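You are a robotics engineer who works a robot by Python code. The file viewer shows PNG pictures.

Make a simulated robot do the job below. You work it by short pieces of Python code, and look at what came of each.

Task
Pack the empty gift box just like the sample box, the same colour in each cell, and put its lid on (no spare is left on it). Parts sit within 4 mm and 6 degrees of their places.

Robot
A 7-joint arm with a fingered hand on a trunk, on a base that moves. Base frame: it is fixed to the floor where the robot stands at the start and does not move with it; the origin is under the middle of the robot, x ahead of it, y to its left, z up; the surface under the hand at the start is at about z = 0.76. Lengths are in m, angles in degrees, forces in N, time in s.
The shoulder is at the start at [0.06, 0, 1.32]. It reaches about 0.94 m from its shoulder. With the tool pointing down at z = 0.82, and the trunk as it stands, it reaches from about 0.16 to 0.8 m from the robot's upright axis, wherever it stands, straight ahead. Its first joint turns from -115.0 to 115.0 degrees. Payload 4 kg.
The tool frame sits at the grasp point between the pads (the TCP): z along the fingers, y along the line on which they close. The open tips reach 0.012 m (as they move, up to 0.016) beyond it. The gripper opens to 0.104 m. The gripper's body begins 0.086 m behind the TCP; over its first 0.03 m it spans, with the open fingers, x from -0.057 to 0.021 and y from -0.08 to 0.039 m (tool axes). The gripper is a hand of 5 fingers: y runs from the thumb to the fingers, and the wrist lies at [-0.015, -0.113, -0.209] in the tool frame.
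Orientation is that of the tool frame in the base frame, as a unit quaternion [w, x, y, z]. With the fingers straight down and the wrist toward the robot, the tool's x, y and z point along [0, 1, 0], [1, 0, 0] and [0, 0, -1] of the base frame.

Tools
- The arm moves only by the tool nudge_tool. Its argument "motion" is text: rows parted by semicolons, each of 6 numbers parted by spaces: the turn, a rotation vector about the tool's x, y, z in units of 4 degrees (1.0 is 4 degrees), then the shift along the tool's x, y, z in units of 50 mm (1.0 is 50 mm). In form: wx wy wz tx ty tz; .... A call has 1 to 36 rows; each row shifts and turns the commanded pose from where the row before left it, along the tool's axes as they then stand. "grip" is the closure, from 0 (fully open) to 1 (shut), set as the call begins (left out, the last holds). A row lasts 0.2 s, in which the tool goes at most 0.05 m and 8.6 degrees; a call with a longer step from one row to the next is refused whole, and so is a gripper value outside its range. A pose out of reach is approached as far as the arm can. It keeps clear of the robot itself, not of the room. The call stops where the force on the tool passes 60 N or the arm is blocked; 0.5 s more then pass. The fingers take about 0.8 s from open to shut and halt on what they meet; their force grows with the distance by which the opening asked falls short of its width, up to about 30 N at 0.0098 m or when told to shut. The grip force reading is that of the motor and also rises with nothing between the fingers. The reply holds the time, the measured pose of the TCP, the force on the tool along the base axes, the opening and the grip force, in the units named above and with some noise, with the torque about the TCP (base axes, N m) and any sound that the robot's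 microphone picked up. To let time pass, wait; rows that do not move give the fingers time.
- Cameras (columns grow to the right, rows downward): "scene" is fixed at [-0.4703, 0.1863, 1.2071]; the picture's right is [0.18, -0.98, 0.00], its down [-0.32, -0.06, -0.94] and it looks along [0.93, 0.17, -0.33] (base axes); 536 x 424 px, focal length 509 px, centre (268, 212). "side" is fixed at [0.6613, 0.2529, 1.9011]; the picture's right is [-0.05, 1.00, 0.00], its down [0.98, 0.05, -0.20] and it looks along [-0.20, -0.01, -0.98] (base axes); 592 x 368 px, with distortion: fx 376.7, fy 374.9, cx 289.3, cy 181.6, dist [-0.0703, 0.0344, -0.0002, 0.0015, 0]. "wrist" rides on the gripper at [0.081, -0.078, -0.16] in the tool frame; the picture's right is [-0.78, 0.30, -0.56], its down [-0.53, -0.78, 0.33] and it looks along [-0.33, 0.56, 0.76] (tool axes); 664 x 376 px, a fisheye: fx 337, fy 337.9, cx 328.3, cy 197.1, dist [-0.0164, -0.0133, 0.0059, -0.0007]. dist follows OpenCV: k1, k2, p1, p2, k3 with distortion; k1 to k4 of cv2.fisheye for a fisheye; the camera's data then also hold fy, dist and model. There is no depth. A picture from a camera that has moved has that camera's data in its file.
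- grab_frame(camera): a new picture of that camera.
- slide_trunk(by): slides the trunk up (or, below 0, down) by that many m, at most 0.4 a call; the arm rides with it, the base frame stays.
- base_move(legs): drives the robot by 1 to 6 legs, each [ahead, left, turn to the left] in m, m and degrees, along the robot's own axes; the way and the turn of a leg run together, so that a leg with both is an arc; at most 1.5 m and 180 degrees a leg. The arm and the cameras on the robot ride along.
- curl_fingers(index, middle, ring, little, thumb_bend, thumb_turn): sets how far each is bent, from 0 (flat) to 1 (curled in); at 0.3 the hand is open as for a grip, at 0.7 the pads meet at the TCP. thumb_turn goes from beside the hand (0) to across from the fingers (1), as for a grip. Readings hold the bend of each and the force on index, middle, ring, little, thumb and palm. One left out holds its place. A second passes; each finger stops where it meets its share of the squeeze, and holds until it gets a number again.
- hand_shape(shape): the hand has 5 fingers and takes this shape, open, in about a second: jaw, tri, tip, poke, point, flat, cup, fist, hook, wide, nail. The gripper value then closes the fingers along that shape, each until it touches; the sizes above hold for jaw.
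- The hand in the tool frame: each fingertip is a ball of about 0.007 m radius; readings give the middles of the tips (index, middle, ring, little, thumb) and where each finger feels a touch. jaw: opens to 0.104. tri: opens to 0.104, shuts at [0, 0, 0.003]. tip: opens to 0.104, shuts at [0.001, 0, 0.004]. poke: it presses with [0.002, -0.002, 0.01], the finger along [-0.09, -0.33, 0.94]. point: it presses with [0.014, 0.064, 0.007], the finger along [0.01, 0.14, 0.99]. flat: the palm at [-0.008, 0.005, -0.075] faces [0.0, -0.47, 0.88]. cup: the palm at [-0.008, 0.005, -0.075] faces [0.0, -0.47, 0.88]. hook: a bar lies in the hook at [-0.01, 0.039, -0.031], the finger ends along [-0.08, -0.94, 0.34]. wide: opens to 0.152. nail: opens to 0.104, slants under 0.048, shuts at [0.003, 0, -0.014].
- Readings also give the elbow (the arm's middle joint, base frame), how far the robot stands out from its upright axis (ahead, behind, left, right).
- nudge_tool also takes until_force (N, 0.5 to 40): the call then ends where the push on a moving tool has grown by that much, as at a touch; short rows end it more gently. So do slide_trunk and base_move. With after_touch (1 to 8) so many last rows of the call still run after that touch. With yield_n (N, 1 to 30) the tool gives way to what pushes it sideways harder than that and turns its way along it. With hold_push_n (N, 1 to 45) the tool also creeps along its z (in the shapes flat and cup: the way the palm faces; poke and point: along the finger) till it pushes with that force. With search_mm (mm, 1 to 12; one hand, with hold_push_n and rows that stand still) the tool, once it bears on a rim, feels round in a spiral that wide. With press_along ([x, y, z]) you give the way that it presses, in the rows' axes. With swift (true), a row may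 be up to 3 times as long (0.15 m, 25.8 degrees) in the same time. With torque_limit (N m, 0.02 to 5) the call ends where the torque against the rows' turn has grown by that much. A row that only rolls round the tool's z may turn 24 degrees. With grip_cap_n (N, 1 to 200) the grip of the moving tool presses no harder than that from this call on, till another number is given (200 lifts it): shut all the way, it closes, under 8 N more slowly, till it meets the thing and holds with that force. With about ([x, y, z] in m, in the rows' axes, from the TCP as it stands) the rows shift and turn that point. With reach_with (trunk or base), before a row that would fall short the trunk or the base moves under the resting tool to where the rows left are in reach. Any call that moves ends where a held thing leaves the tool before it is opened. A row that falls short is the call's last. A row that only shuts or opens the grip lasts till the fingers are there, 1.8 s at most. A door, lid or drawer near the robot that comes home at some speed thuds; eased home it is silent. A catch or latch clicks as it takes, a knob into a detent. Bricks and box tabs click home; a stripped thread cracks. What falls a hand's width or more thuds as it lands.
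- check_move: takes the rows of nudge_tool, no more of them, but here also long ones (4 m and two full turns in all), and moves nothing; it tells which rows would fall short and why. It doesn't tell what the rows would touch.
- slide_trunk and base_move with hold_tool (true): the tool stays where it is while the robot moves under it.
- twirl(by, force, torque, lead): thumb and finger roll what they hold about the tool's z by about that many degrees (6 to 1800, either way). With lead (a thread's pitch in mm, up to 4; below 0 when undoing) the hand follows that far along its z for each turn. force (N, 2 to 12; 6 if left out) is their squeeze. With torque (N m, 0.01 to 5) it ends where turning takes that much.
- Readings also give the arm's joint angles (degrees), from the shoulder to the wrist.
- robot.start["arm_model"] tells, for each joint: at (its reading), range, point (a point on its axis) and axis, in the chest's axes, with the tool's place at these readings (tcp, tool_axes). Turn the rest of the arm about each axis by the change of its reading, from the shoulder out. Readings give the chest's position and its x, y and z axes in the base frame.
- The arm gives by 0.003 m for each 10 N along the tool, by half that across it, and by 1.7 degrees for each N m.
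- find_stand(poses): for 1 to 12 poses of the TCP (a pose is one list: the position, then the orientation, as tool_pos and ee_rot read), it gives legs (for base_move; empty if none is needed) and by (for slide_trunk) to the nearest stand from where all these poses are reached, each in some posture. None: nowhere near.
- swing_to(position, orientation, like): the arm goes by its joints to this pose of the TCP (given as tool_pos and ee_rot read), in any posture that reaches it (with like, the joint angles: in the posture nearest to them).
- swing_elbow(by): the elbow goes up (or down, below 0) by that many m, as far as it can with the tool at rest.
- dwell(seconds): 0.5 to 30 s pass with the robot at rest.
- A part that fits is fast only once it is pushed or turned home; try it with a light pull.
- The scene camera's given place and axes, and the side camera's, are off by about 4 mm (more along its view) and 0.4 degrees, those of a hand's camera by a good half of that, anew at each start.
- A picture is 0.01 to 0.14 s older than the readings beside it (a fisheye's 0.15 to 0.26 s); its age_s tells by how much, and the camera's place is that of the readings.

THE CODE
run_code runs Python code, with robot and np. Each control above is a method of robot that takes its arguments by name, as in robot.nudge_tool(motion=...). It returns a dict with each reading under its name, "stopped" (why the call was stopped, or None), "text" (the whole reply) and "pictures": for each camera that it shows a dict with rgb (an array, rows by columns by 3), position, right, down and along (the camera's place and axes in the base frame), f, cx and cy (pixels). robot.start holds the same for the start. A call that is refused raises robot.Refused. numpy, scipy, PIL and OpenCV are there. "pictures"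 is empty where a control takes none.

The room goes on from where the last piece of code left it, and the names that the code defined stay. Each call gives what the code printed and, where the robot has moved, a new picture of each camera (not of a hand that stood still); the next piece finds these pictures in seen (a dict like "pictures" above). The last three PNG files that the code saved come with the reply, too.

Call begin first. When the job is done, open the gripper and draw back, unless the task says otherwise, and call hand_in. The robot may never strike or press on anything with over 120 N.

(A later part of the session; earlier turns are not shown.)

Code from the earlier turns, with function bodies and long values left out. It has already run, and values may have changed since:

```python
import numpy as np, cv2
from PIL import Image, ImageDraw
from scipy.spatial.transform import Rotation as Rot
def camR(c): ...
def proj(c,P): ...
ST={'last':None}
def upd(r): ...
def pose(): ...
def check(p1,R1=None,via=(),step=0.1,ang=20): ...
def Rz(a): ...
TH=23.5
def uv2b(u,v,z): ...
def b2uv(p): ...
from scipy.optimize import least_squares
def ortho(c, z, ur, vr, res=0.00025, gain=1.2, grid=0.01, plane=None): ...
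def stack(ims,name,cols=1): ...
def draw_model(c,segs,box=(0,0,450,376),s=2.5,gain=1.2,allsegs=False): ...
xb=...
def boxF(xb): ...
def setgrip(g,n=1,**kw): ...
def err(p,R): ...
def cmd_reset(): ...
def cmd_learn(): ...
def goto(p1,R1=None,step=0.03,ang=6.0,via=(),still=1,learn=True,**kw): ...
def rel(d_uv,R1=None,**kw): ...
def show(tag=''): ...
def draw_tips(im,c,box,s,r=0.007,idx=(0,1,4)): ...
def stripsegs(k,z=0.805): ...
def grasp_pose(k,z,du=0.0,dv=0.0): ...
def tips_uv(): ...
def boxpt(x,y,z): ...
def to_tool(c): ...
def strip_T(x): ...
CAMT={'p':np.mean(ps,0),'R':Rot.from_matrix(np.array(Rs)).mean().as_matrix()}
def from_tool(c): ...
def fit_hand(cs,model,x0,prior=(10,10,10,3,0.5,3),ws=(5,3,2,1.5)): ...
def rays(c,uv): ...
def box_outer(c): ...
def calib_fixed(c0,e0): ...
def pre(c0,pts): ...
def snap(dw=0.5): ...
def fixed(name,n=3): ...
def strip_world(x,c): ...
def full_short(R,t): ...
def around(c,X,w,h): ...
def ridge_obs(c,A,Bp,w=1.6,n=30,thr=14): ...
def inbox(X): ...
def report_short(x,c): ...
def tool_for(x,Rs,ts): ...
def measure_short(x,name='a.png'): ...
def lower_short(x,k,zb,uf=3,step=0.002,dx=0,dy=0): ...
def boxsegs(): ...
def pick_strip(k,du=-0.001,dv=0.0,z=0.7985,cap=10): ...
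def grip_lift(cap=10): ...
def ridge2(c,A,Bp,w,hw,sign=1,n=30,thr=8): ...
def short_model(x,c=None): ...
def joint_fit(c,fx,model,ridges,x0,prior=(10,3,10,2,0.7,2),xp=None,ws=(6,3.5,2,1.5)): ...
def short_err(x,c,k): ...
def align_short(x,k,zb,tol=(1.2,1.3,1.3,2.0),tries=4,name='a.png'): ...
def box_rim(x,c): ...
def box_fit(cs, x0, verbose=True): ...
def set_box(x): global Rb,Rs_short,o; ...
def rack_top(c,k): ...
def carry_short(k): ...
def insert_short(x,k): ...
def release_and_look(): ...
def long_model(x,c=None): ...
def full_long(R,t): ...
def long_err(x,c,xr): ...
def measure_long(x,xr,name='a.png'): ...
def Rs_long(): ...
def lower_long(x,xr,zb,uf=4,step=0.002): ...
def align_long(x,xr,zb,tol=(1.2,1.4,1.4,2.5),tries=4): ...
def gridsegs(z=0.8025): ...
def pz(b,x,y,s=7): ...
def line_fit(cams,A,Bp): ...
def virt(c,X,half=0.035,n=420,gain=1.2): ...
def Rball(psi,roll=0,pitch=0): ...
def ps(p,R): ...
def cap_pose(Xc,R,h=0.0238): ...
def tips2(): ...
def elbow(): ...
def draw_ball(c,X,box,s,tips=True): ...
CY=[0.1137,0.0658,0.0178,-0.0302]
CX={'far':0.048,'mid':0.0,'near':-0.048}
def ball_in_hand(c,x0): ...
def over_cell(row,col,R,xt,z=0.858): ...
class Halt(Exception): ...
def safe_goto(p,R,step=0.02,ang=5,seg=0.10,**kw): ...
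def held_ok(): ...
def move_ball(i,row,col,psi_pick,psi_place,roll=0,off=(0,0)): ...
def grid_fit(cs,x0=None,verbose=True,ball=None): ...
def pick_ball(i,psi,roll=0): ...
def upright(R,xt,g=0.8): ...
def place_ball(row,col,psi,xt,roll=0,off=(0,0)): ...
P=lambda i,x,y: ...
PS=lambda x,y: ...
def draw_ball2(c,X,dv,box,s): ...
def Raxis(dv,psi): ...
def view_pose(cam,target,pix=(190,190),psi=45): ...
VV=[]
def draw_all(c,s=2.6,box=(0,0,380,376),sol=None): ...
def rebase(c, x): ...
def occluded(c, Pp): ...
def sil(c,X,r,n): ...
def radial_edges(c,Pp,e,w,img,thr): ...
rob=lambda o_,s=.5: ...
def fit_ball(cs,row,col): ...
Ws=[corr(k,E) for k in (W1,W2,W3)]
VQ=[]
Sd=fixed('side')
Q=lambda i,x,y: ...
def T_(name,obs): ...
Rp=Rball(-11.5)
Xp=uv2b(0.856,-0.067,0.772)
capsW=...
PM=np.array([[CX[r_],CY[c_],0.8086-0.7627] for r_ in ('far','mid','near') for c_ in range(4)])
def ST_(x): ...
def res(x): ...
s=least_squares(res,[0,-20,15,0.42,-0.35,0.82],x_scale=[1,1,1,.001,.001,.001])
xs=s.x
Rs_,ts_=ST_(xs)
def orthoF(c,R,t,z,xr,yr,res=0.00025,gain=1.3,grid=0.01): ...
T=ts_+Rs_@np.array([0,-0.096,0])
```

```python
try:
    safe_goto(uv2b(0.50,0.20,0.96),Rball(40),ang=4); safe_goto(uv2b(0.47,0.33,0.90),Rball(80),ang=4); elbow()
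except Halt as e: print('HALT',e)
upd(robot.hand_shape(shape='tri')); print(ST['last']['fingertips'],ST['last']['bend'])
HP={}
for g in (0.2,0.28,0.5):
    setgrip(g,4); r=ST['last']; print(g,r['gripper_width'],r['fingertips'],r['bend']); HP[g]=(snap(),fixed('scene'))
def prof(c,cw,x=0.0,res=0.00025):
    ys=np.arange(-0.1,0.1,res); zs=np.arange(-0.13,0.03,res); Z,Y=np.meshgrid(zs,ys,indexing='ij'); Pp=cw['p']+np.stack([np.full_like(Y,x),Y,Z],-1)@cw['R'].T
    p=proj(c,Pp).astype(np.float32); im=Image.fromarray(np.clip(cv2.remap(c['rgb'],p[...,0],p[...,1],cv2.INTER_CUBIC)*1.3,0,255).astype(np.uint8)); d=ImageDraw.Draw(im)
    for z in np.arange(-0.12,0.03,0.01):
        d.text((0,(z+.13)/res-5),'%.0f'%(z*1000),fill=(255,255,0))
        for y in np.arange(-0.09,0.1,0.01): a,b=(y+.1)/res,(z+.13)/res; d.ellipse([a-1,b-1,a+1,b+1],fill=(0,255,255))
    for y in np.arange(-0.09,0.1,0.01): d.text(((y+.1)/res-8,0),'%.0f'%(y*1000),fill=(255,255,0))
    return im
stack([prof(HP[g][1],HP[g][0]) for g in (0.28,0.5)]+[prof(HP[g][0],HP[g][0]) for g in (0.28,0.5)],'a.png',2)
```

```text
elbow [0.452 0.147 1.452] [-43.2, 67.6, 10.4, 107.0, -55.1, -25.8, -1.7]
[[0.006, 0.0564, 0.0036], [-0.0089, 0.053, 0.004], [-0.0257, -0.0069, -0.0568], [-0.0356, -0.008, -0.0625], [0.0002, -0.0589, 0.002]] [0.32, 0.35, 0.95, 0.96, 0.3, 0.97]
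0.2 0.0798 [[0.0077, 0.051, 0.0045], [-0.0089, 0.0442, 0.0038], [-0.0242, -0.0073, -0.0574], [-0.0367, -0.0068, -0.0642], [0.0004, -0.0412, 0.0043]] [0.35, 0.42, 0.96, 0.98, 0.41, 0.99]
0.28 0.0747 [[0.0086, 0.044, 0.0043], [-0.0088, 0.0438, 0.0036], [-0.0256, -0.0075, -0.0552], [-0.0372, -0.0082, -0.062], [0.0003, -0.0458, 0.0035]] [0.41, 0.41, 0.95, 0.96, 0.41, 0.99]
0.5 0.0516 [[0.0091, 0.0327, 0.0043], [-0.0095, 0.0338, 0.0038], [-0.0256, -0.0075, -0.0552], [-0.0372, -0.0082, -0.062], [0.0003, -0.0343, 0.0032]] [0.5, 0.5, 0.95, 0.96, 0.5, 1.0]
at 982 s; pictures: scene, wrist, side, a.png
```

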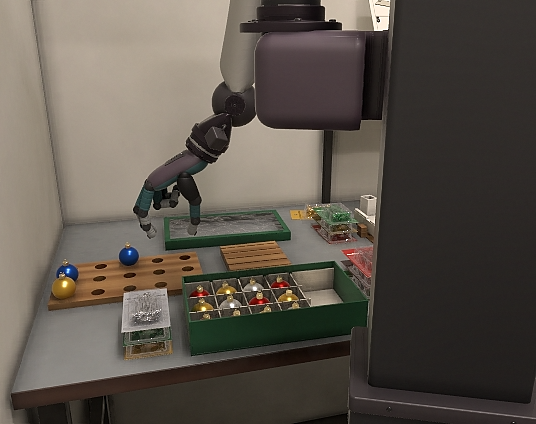

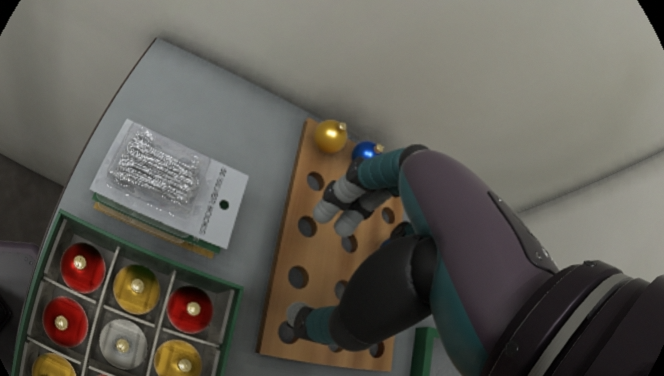

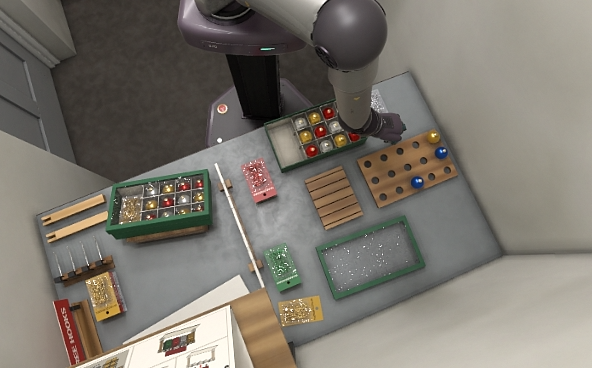

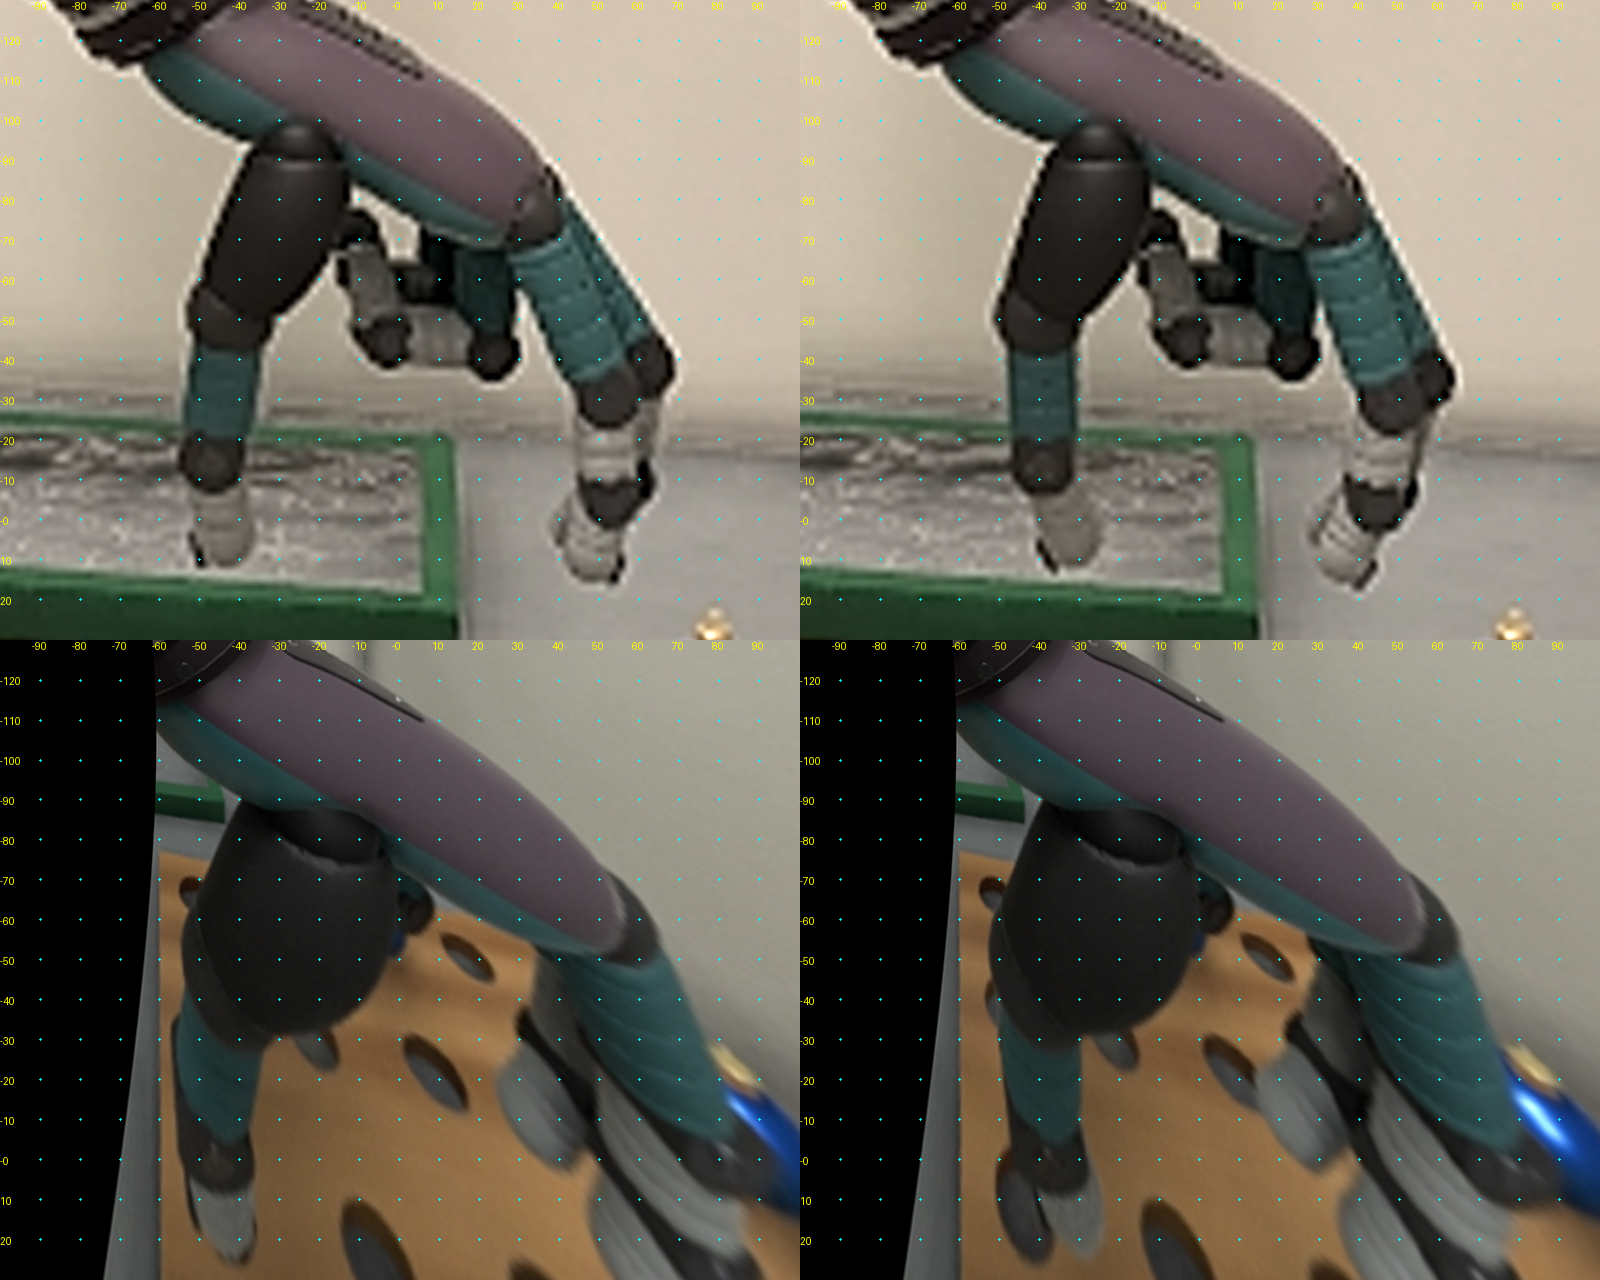

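```python
WR=np.array([-0.015,-0.113,-0.209])
def shelf_clear(p=None,R=None,e=None):
    if p is None: p,R=pose()
    e=np.array(ST['last']['elbow']) if e is None else e
    w=p+R@WR; lo=np.array([0.745,-0.8,1.05]); hi=np.array([0.97,-0.1,1.09])
    dist=lambda X:np.linalg.norm(np.maximum(np.maximum(lo-b2uv(X),b2uv(X)-hi),0))
    return round(min(min(dist(w+(e-w)*t) for t in np.linspace(0,1,20))-0.05, min(dist(w+(p+R@np.array([-0.01,0,-0.1])-w)*t) for t in np.linspace(0,1,8))-0.045, dist(p+R@CAMT['p'])-0.03),3)
try:
    safe_goto(uv2b(0.55,0.20,1.0),Rball(30),ang=4)
    safe_goto(uv2b(0.66,0.12,1.03),Rball(-11.5,-12),ang=4); elbow()
    r=upd(robot.slide_trunk(by=-0.14)); cmd_reset(); show('trunk'); elbow(); print(shelf_clear())
    PK=dict(c=np.array([0.858,-0.054]),h=78.5,z=0.7605)
    Rp=Rball(PK['h']-90,-12); Xp=uv2b(0.8565,-0.061,0.776)
    print(check(Xp,Rp,via=[(uv2b(0.85,0.05,0.85),Rp),(uv2b(0.856,0.0,0.81),Rp),(Xp+[0,0,0.03],Rp)],step=0.03))
    print([shelf_clear(q,Rp,uv2b(0.45,0.0,1.25)) for q in (uv2b(0.85,0.05,0.85),uv2b(0.856,0,0.81),Xp+[0,0,0.03],Xp)])
except Halt as e: print('HALT',e)
```

```text
elbow [0.344 0.267 1.504] [-72.8, 58.2, -40.5, 104.0, 27.2, 2.7, 12.7]
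trunk uvz [660.3851 119.1547 891.2   ] F(uvz) [0.3 1.  0.5] w 0.0516 gf 0.1 ff [0.0, 0.0, 0.0, 0.0, 0.0, 0.0] stop None
  elbow [0.343 0.265 1.363] [-72.9, 58.3, -40.5, 103.9, 26.0, 2.7, 13.9]
0.206
every row is in reach
fingertips at the last pose, as now bent (base frame): [[0.84, 0.3, 0.77], [0.844, 0.283, 0.774], [0.805, 0.271, 0.835], [0.806, 0.261, 0.844], [0.776, 0.278, 0.773]]
[np.float64(0.14), np.float64(0.098), np.float64(0.044), np.float64(0.052)]
at 992 s; pictures: scene, wrist, side
```

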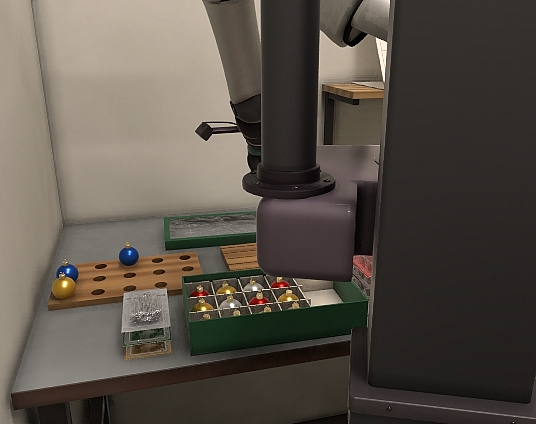

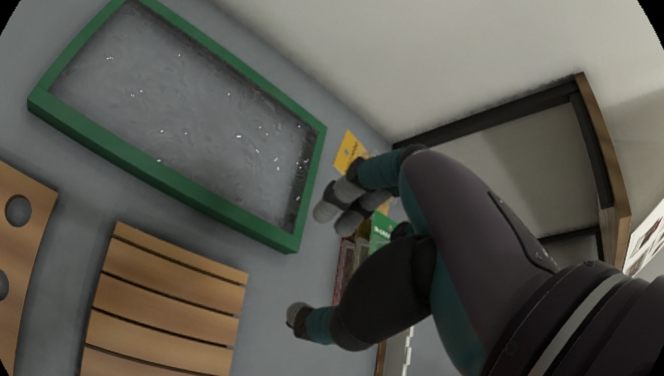

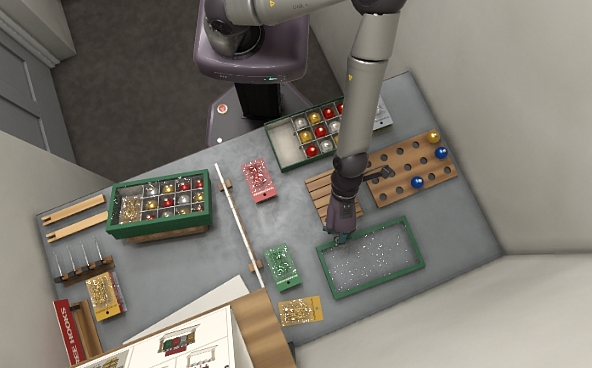

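```python
def pack_segs(cx,cy,h,z,R=None,t=None):
    if R is None: R=Rz(TH+h); t=uv2b(cx,cy,z)
    F=lambda *p:t+R@np.array(p); segs=[]
    for (x0,x1,w,zz,vis) in ((-.061,.061,.035,0,True),(-.049,.024,.025,.0215,True)):
        P_=[F(x0,-w,zz),F(x1,-w,zz),F(x1,w,zz),F(x0,w,zz)]; segs+=[(P_[i],P_[(i+1)%4],vis) for i in range(4)]
    segs.append((F(.046,0,0),F(.05,0,0),True)); segs.append((F(.048,-.002,0),F(.048,.002,0),True))
    return segs
try:
    setgrip(0.38,3); show()
    safe_goto(uv2b(0.80,0.07,0.87),Rp); elbow(); print(shelf_clear())
    safe_goto(uv2b(0.85,0.03,0.835),Rp,step=0.012); elbow(); print(shelf_clear())
    r=goto(uv2b(0.856,-0.03,0.815),Rp,step=0.005,until_force=4); show(); elbow(); print(shelf_clear())
    c=snap(); draw_model(c,pack_segs(*PK['c'],PK['h'],PK['z']),(180,100,440,376),4).save('a.png')
except Halt as e: print('HALT',e)
```

```text
uvz [660.122  119.0511 890.7   ] F(uvz) [ 0.5  0.3 -0.2] w 0.0635 gf 0.1 ff [0.0, 0.0, 0.0, 0.0, 0.0, 0.1] stop None
  elbow [0.434 0.205 1.299] [-53.7, 69.9, -36.9, 74.6, 22.9, 13.5, 10.7]
0.152
  elbow [0.473 0.163 1.249] [-44.5, 78.8, -35.4, 58.7, 22.2, 17.4, 9.9]
0.129
 uvz [857.0211 -30.2449 813.8   ] F(uvz) [-0.8 -0.6 -0.1] w 0.0636 gf 0.0 ff [0.1, 0.1, 0.0, 0.0, 0.0, 0.0] stop None
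  elbow [0.486 0.112 1.236] [-36.0, 80.8, -30.8, 55.3, 21.1, 15.0, 4.2]
0.074
at 1001 s; pictures: scene, wrist, side, a.png
```

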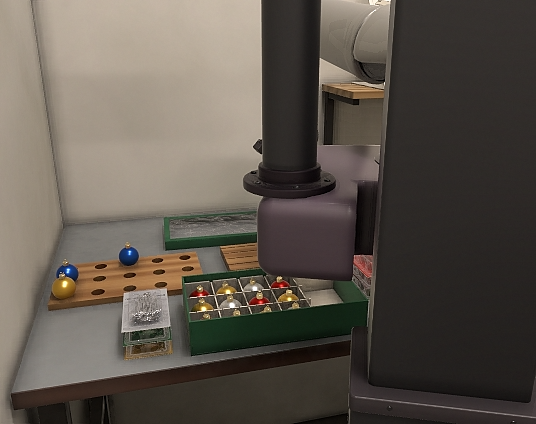

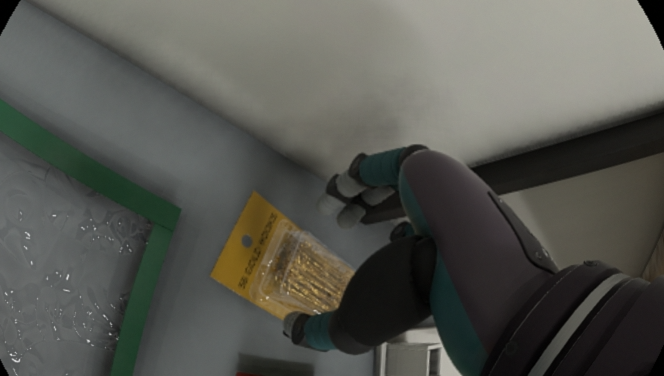

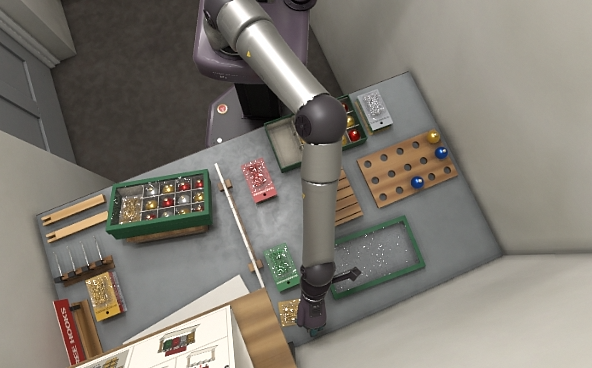

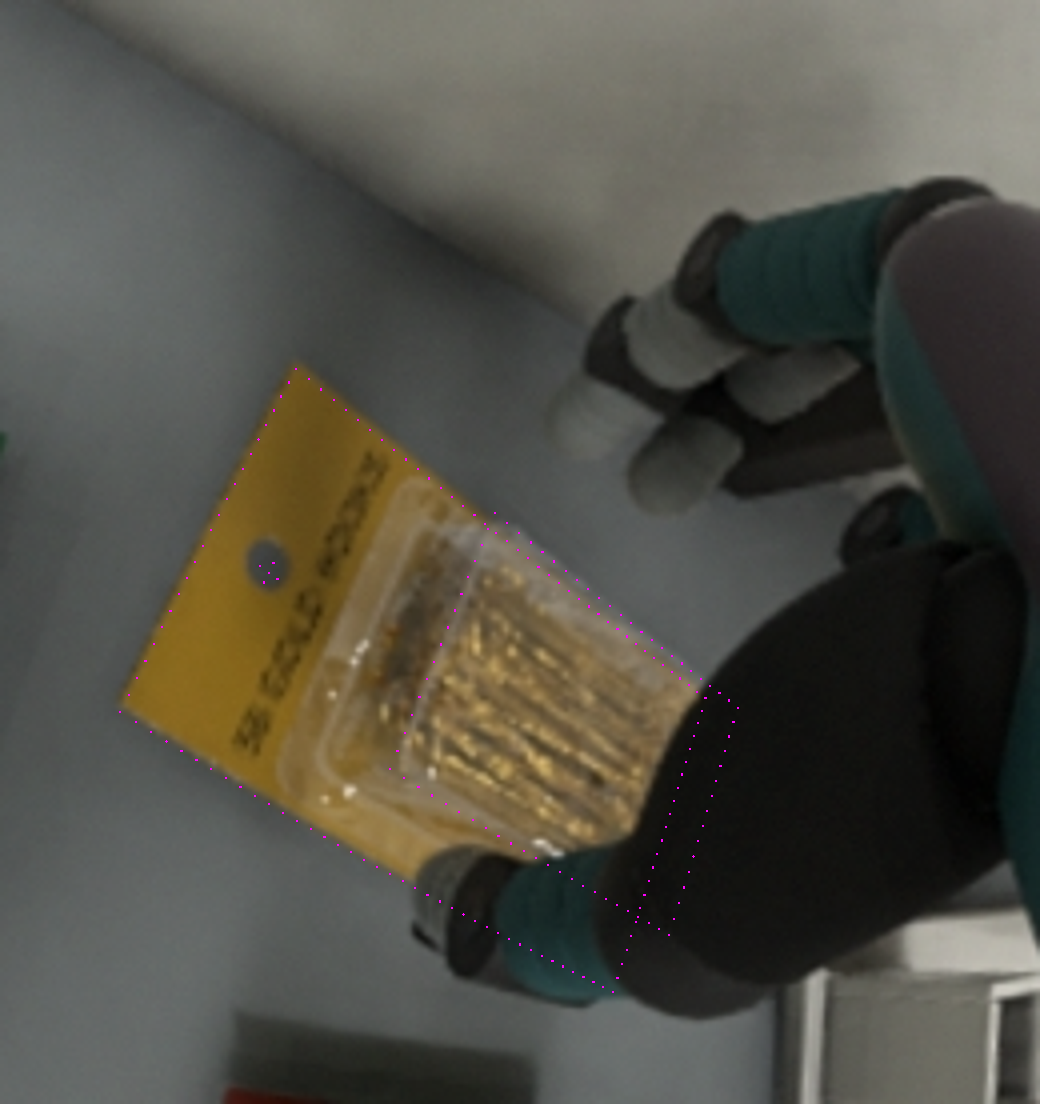

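```python
try:
    Xp=uv2b(0.857,-0.0615,0.7765)
    r=goto(Xp+[0,0,0.025],Rp,step=0.005,until_force=3); show(); print(shelf_clear())
    if r['stopped']: raise Halt('touch')
    r=goto(Xp,Rp,step=0.003,until_force=2.5,still=2); show('down'); print(shelf_clear())
    if pose()[0][2]>0.779: raise Halt('high')
    setgrip(1.0,6,grip_cap_n=8); show('grip'); print(ST['last']['fingertips'])
    c=snap(); draw_model(c,pack_segs(*PK['c'],PK['h'],PK['z']),(140,100,440,376),3.5).save('a.png')
except Halt as e: print('HALT',e)
```

```text
uvz [857.9972 -61.8559 800.4   ] F(uvz) [-0.3 -0.6  0.2] w 0.0636 gf 0.0 ff [0.0, 0.0, 0.1, 0.0, 0.0, 0.0] stop None
0.048
down uvz [856.9406 -63.0321 776.4   ] F(uvz) [-1.   0.2 -0.2] w 0.0636 gf 0.2 ff [0.1, 0.0, 0.0, 0.0, 0.0, 0.0] stop None
0.058
grip uvz [856.9805 -62.9404 776.5   ] F(uvz) [ 0.3 -0.   0.9] w 0.0441 gf 8.3 ff [3.8, 4.0, 0.1, 0.1, 7.1, 0.0] stop None
    touch: [[0.0091, 0.0246, 0.0047], [-0.0089, 0.024, 0.0034], -, -, [-0.0006, -0.0259, 0.0035]]
[[0.0087, 0.0293, 0.0041], [-0.0095, 0.0292, 0.0037], [-0.0254, -0.0065, -0.064], [-0.0359, -0.0061, -0.0698], [0.0003, -0.0324, 0.0031]]
at 1008 s; pictures: scene, wrist, side, a.png
```

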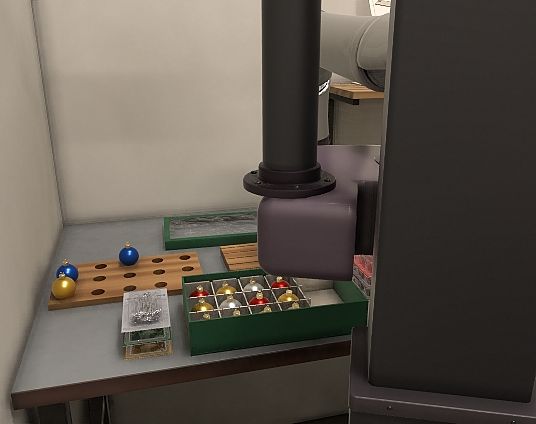

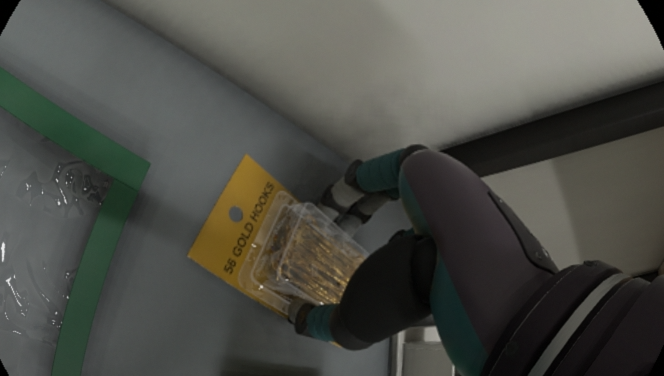

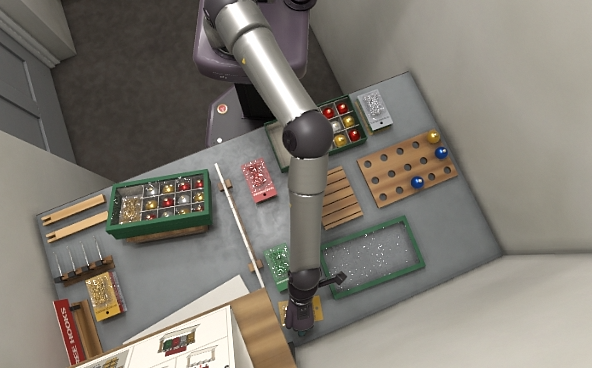

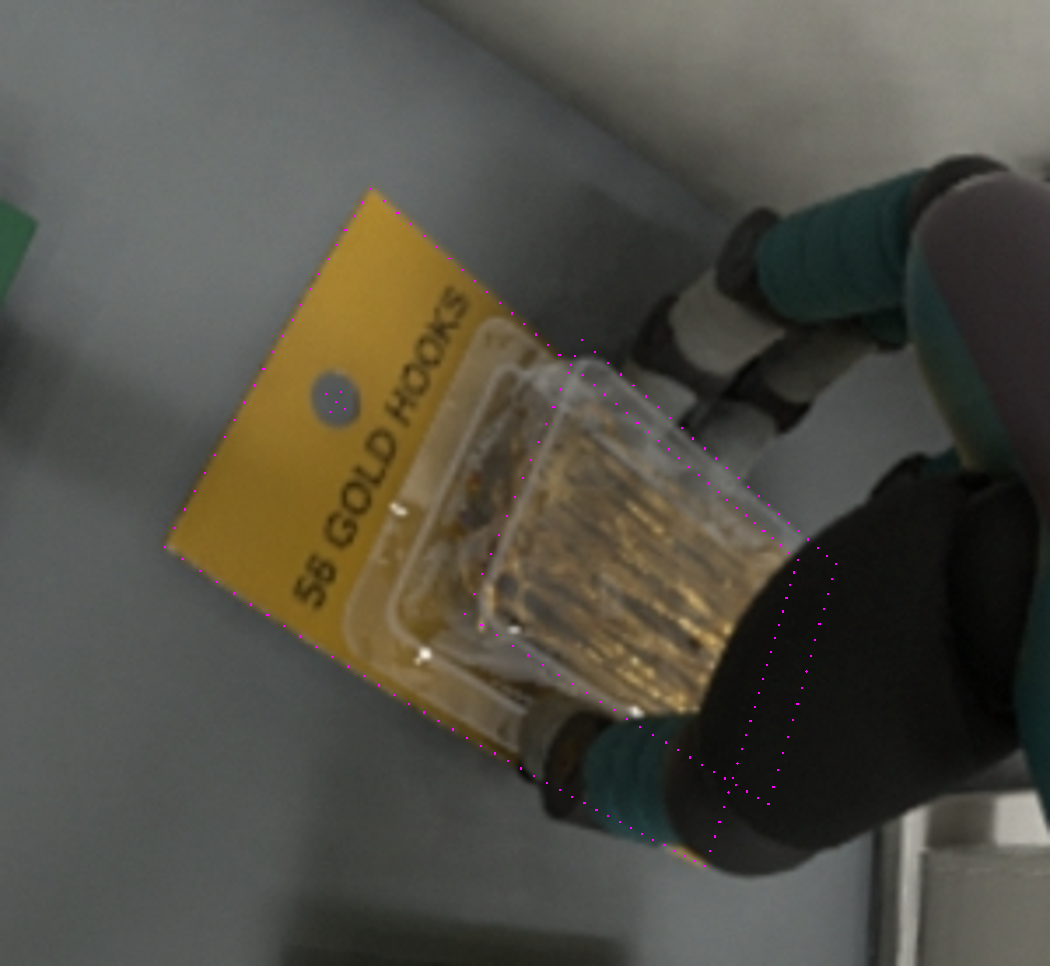

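```python
PKR=c['R'].T@Rz(TH+PK['h']); PKt=c['R'].T@(uv2b(*PK['c'],PK['z'])-c['p'])
try:
    r=rel([0,0.008,0.03],step=0.004,until_force=4); show('lift'); print(shelf_clear())
    if r['stopped']: raise Halt('stop')
    c=snap(); a=draw_model(c,pack_segs(0,0,0,0,c['R']@PKR,c['p']+c['R']@PKt),(140,100,440,376),3)
    r=rel([-0.005,0.06,0.01],step=0.008); show(); print(shelf_clear())
    r=rel([-0.06,0.07,0.04],step=0.012); show()
    if r['stopped']: raise Halt('stop')
    safe_goto(uv2b(0.68,0.13,0.86),Rp,step=0.012); c=snap(); b=draw_model(c,pack_segs(0,0,0,0,c['R']@PKR,c['p']+c['R']@PKt),(140,100,440,376),3)
    stack([a,b],'a.png',2)
except Halt as e: print('HALT',e)
T_('rack fl',[Q(0,443,651),(VV[0],None,None)][:1]+[(Sd,361.5,216.5)]); 
stack([ortho(k,0.776,(0.48,0.69),(0.05,0.25),res=0.0004,grid=0.02) for k in (VQ[0],VV[3],Sd)],'b.png',3)
```

```text
lift uvz [859.1697 -53.6422 806.3   ] F(uvz) [ 1.3  0.2 -0.2] w 0.044 gf 8.5 ff [3.4, 3.9, 0.1, 0.0, 7.2, 0.0] stop None
    touch: [[0.0084, 0.0243, 0.0038], [-0.0095, 0.0236, 0.0033], -, -, [-0.0002, -0.0255, 0.0028]]
0.054
 uvz [852.971    6.0831 815.7   ] F(uvz) [-0.4  0.5 -1. ] w 0.044 gf 8.0 ff [3.4, 3.9, 0.0, 0.0, 7.2, 0.0] stop None
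    touch: [[0.009, 0.0244, 0.0042], [-0.0087, 0.0243, 0.0038], -, -, [-0.0006, -0.0263, 0.0033]]
0.109
 uvz [793.12    75.8338 857.1   ] F(uvz) [ 0.3 -0.3 -0.9] w 0.0441 gf 8.0 ff [3.7, 3.7, 0.1, 0.1, 7.5, 0.0] stop None
    touch: [[0.0082, 0.0232, 0.0037], [-0.0086, 0.0246, 0.0043], -, -, [0.0008, -0.0257, 0.0032]]
rack fl [0.668  0.2243 0.7533] [1.28, 0.46]
at 1019 s; pictures: scene, wrist, side, a.png, b.png
```

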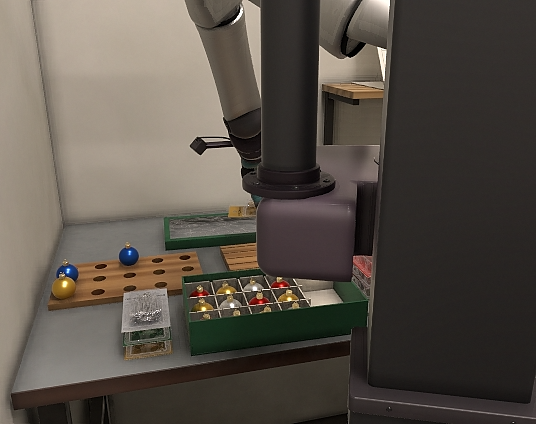

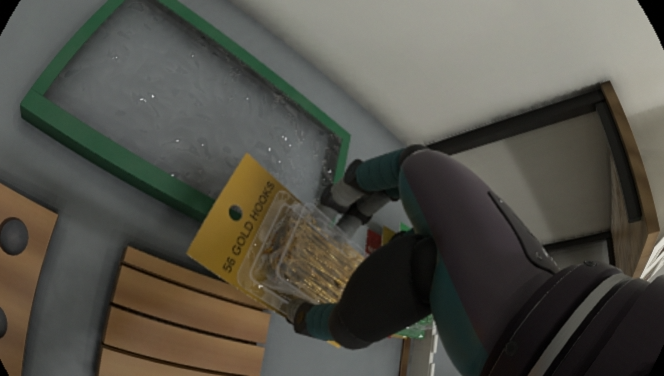

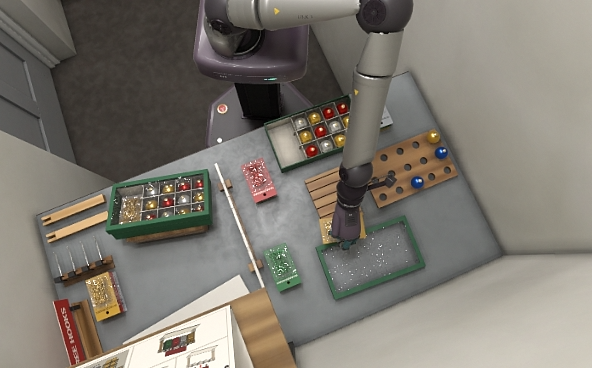

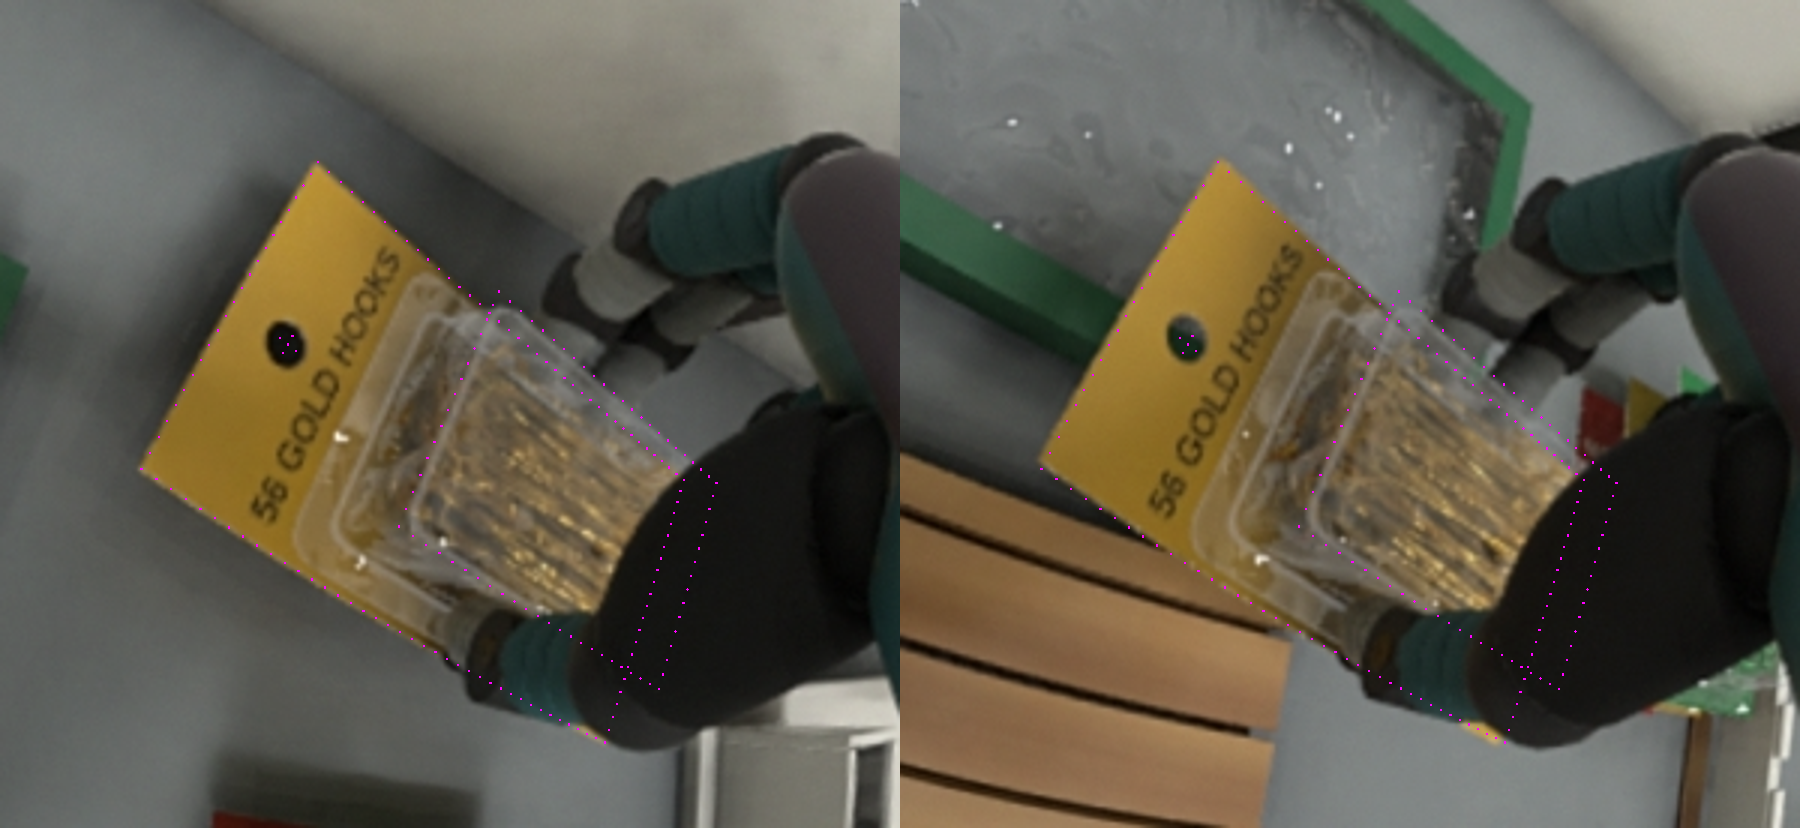

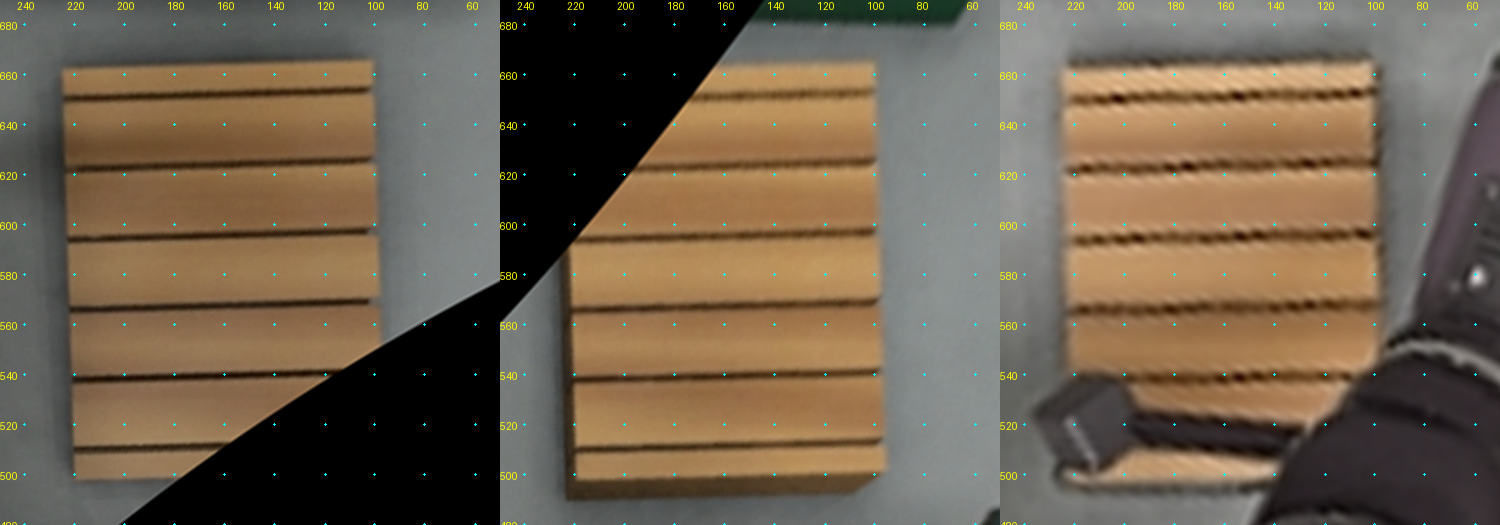

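```python
def tool_for_pack(cu,cv,h,z):
    R=Rz(TH+h)@PKR.T; return uv2b(cu,cv,z)-R@PKt,R
try:
    p,R=tool_for_pack(0.586,0.164,52,0.776+0.04); safe_goto(p,R,step=0.012,ang=3); elbow()
    p,R=tool_for_pack(0.586,0.164,52,0.776+0.006); r=goto(p,R,step=0.005,until_force=3); show()
    if r['stopped']: raise Halt('early')
    p,R=tool_for_pack(0.586,0.164,52,0.776-0.002); r=goto(p,R,step=0.001,until_force=2.2,still=2); show('down')
    p,R=pose(); print(b2uv(p+R@PKt))
    setgrip(0.36,4); show('open'); rel([0,0,0.02],step=0.004); rel([0,0,0.05],step=0.012)
    PK=dict(c=np.array([0.586,0.164]),h=52,z=0.7765)
    c=snap(); draw_model(c,pack_segs(*PK['c'],PK['h'],PK['z']),(140,140,440,376),3).save('a.png')
except Halt as e: print('HALT',e)
```

```text
elbow [0.251 0.363 1.25 ] [-96.1, 78.5, -54.7, 102.5, 39.7, 25.0, 46.3]
 uvz [581.0197 158.5708 798.6   ] F(uvz) [ 0.8 -0.8  0.3] w 0.0438 gf 8.2 ff [4.1, 3.7, 0.0, 0.0, 7.6, 0.0] stop None
    touch: [[0.0091, 0.0238, 0.0043], [-0.0095, 0.0244, 0.0036], -, -, [0.0004, -0.0258, 0.003]]
STOPPED: stopped in row 7: the force on the tool changed by as much as was asked; the commanded pose now lies on the row's line, as far along as the tool got
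down uvz [581.8849 158.3036 793.6   ] F(uvz) [ 0.3  0.3 -0.2] w 0.0444 gf 8.4 ff [4.0, 3.9, 0.0, 0.1, 7.7, 0.0] stop stopped in row 7: the force on the tool changed by as much as was asked; the commanded pose now lies on the row's line, as far along as the tool got
    touch: [[0.0089, 0.0244, 0.0036], [-0.0086, 0.0231, 0.0041], -, -, [-0.0004, -0.0258, 0.0039]]
[0.5861 0.165  0.7779]
open uvz [581.8052 158.1202 793.6   ] F(uvz) [-0.4 -0.  -0.5] w 0.0675 gf 0.0 ff [0.1, 0.0, 0.0, 0.1, 0.1, 0.0] stop None
at 1032 s; pictures: scene, wrist, side, a.png
```

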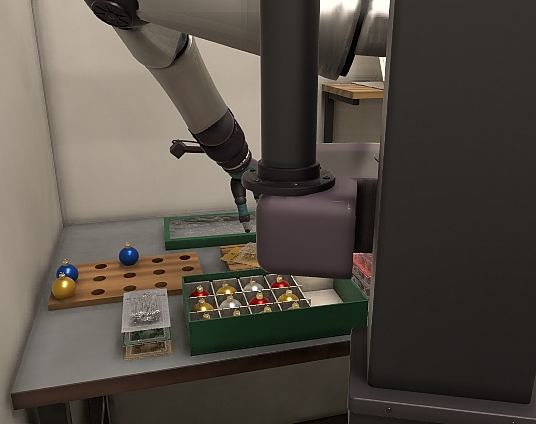

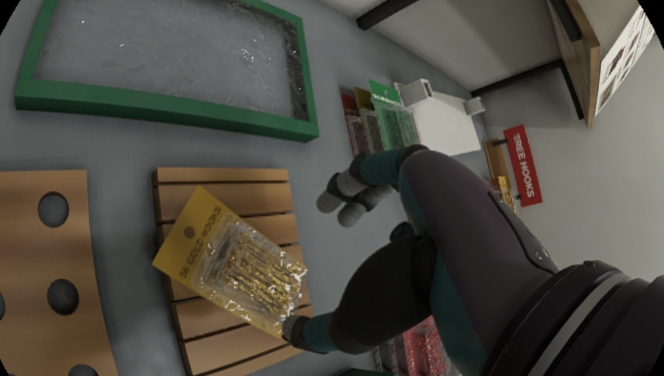

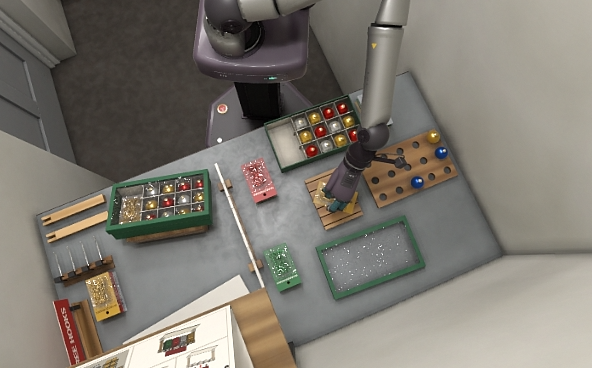

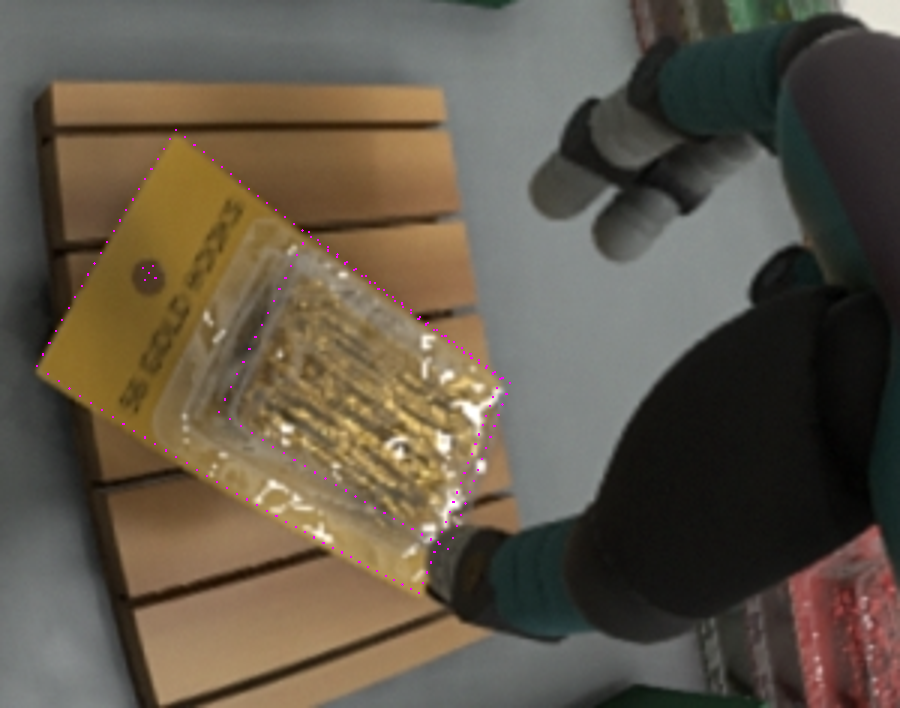

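```python
try:
    safe_goto(uv2b(0.58,0.14,0.90),Rball(10,-15),ang=4); safe_goto(uv2b(0.62,0.14,0.89),Rball(52,-15),ang=4); elbow()
    r=upd(robot.slide_trunk(by=0.12)); cmd_reset(); show('trunk')
    d=Rz(TH)@np.array([-0.08,-0.02,0]); r=upd(robot.base_move(legs=[[float(d[0]),float(d[1]),0]])); cmd_reset(); show('base'); print(b2uv(np.r_[r['robot x, y, heading'][:2],0]),r['robot x, y, heading'],r['chest position'])
    setgrip(0.14,4); show()
    R2=Rball(52,-15); safe_goto(uv2b(0.60,0.135,0.86),R2); elbow()
    c=snap(); draw_model(c,pack_segs(*PK['c'],PK['h'],PK['z']),(100,100,440,376),3).save('a.png')
    Rf=Rball(xb[2],-15); print(check(boxpt(-0.0125,-0.1,0.779),Rf,via=[(boxpt(-0.0125,-0.1,0.86),Rf)],step=0.03,ang=8))
except Halt as e: print('HALT',e)
```

```text
elbow [0.399 0.077 1.426] [-32.5, 46.1, -3.9, 114.3, -49.2, -25.3, 3.0]
trunk uvz [ 620.6805  139.6901 1009.3   ] F(uvz) [-0.2 -0.1  0.3] w 0.0679 gf 0.0 ff [0.1, 0.0, 0.0, 0.0, 0.0, 0.0] stop None
base uvz [ 540.0456  120.011  1009.8   ] F(uvz) [-0.4 -0.1 -0.3] w 0.0679 gf 0.0 ff [0.0, 0.0, 0.1, 0.0, 0.0, 0.0] stop None
[0.0144 0.0422 0.    ] [-0.0036, 0.0445, 0.2] [-0.0025, 0.0469, 1.3033]
 uvz [ 539.6908  119.9472 1009.9   ] F(uvz) [-0.4  0.7 -0.1] w 0.0899 gf 0.0 ff [0.0, 0.0, 0.0, 0.0, 0.0, 0.0] stop None
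  elbow [0.395 0.087 1.406] [-34.9, 73.4, -5.7, 90.9, -41.6, -28.8, -1.0]
every row is in reach
fingertips at the last pose, as now bent (base frame): [[0.345, 0.245, 0.772], [0.352, 0.229, 0.776], [0.298, 0.206, 0.838], [0.3, 0.197, 0.847], [0.253, 0.196, 0.775]]
at 1046 s; pictures: scene, wrist, side, a.png
```

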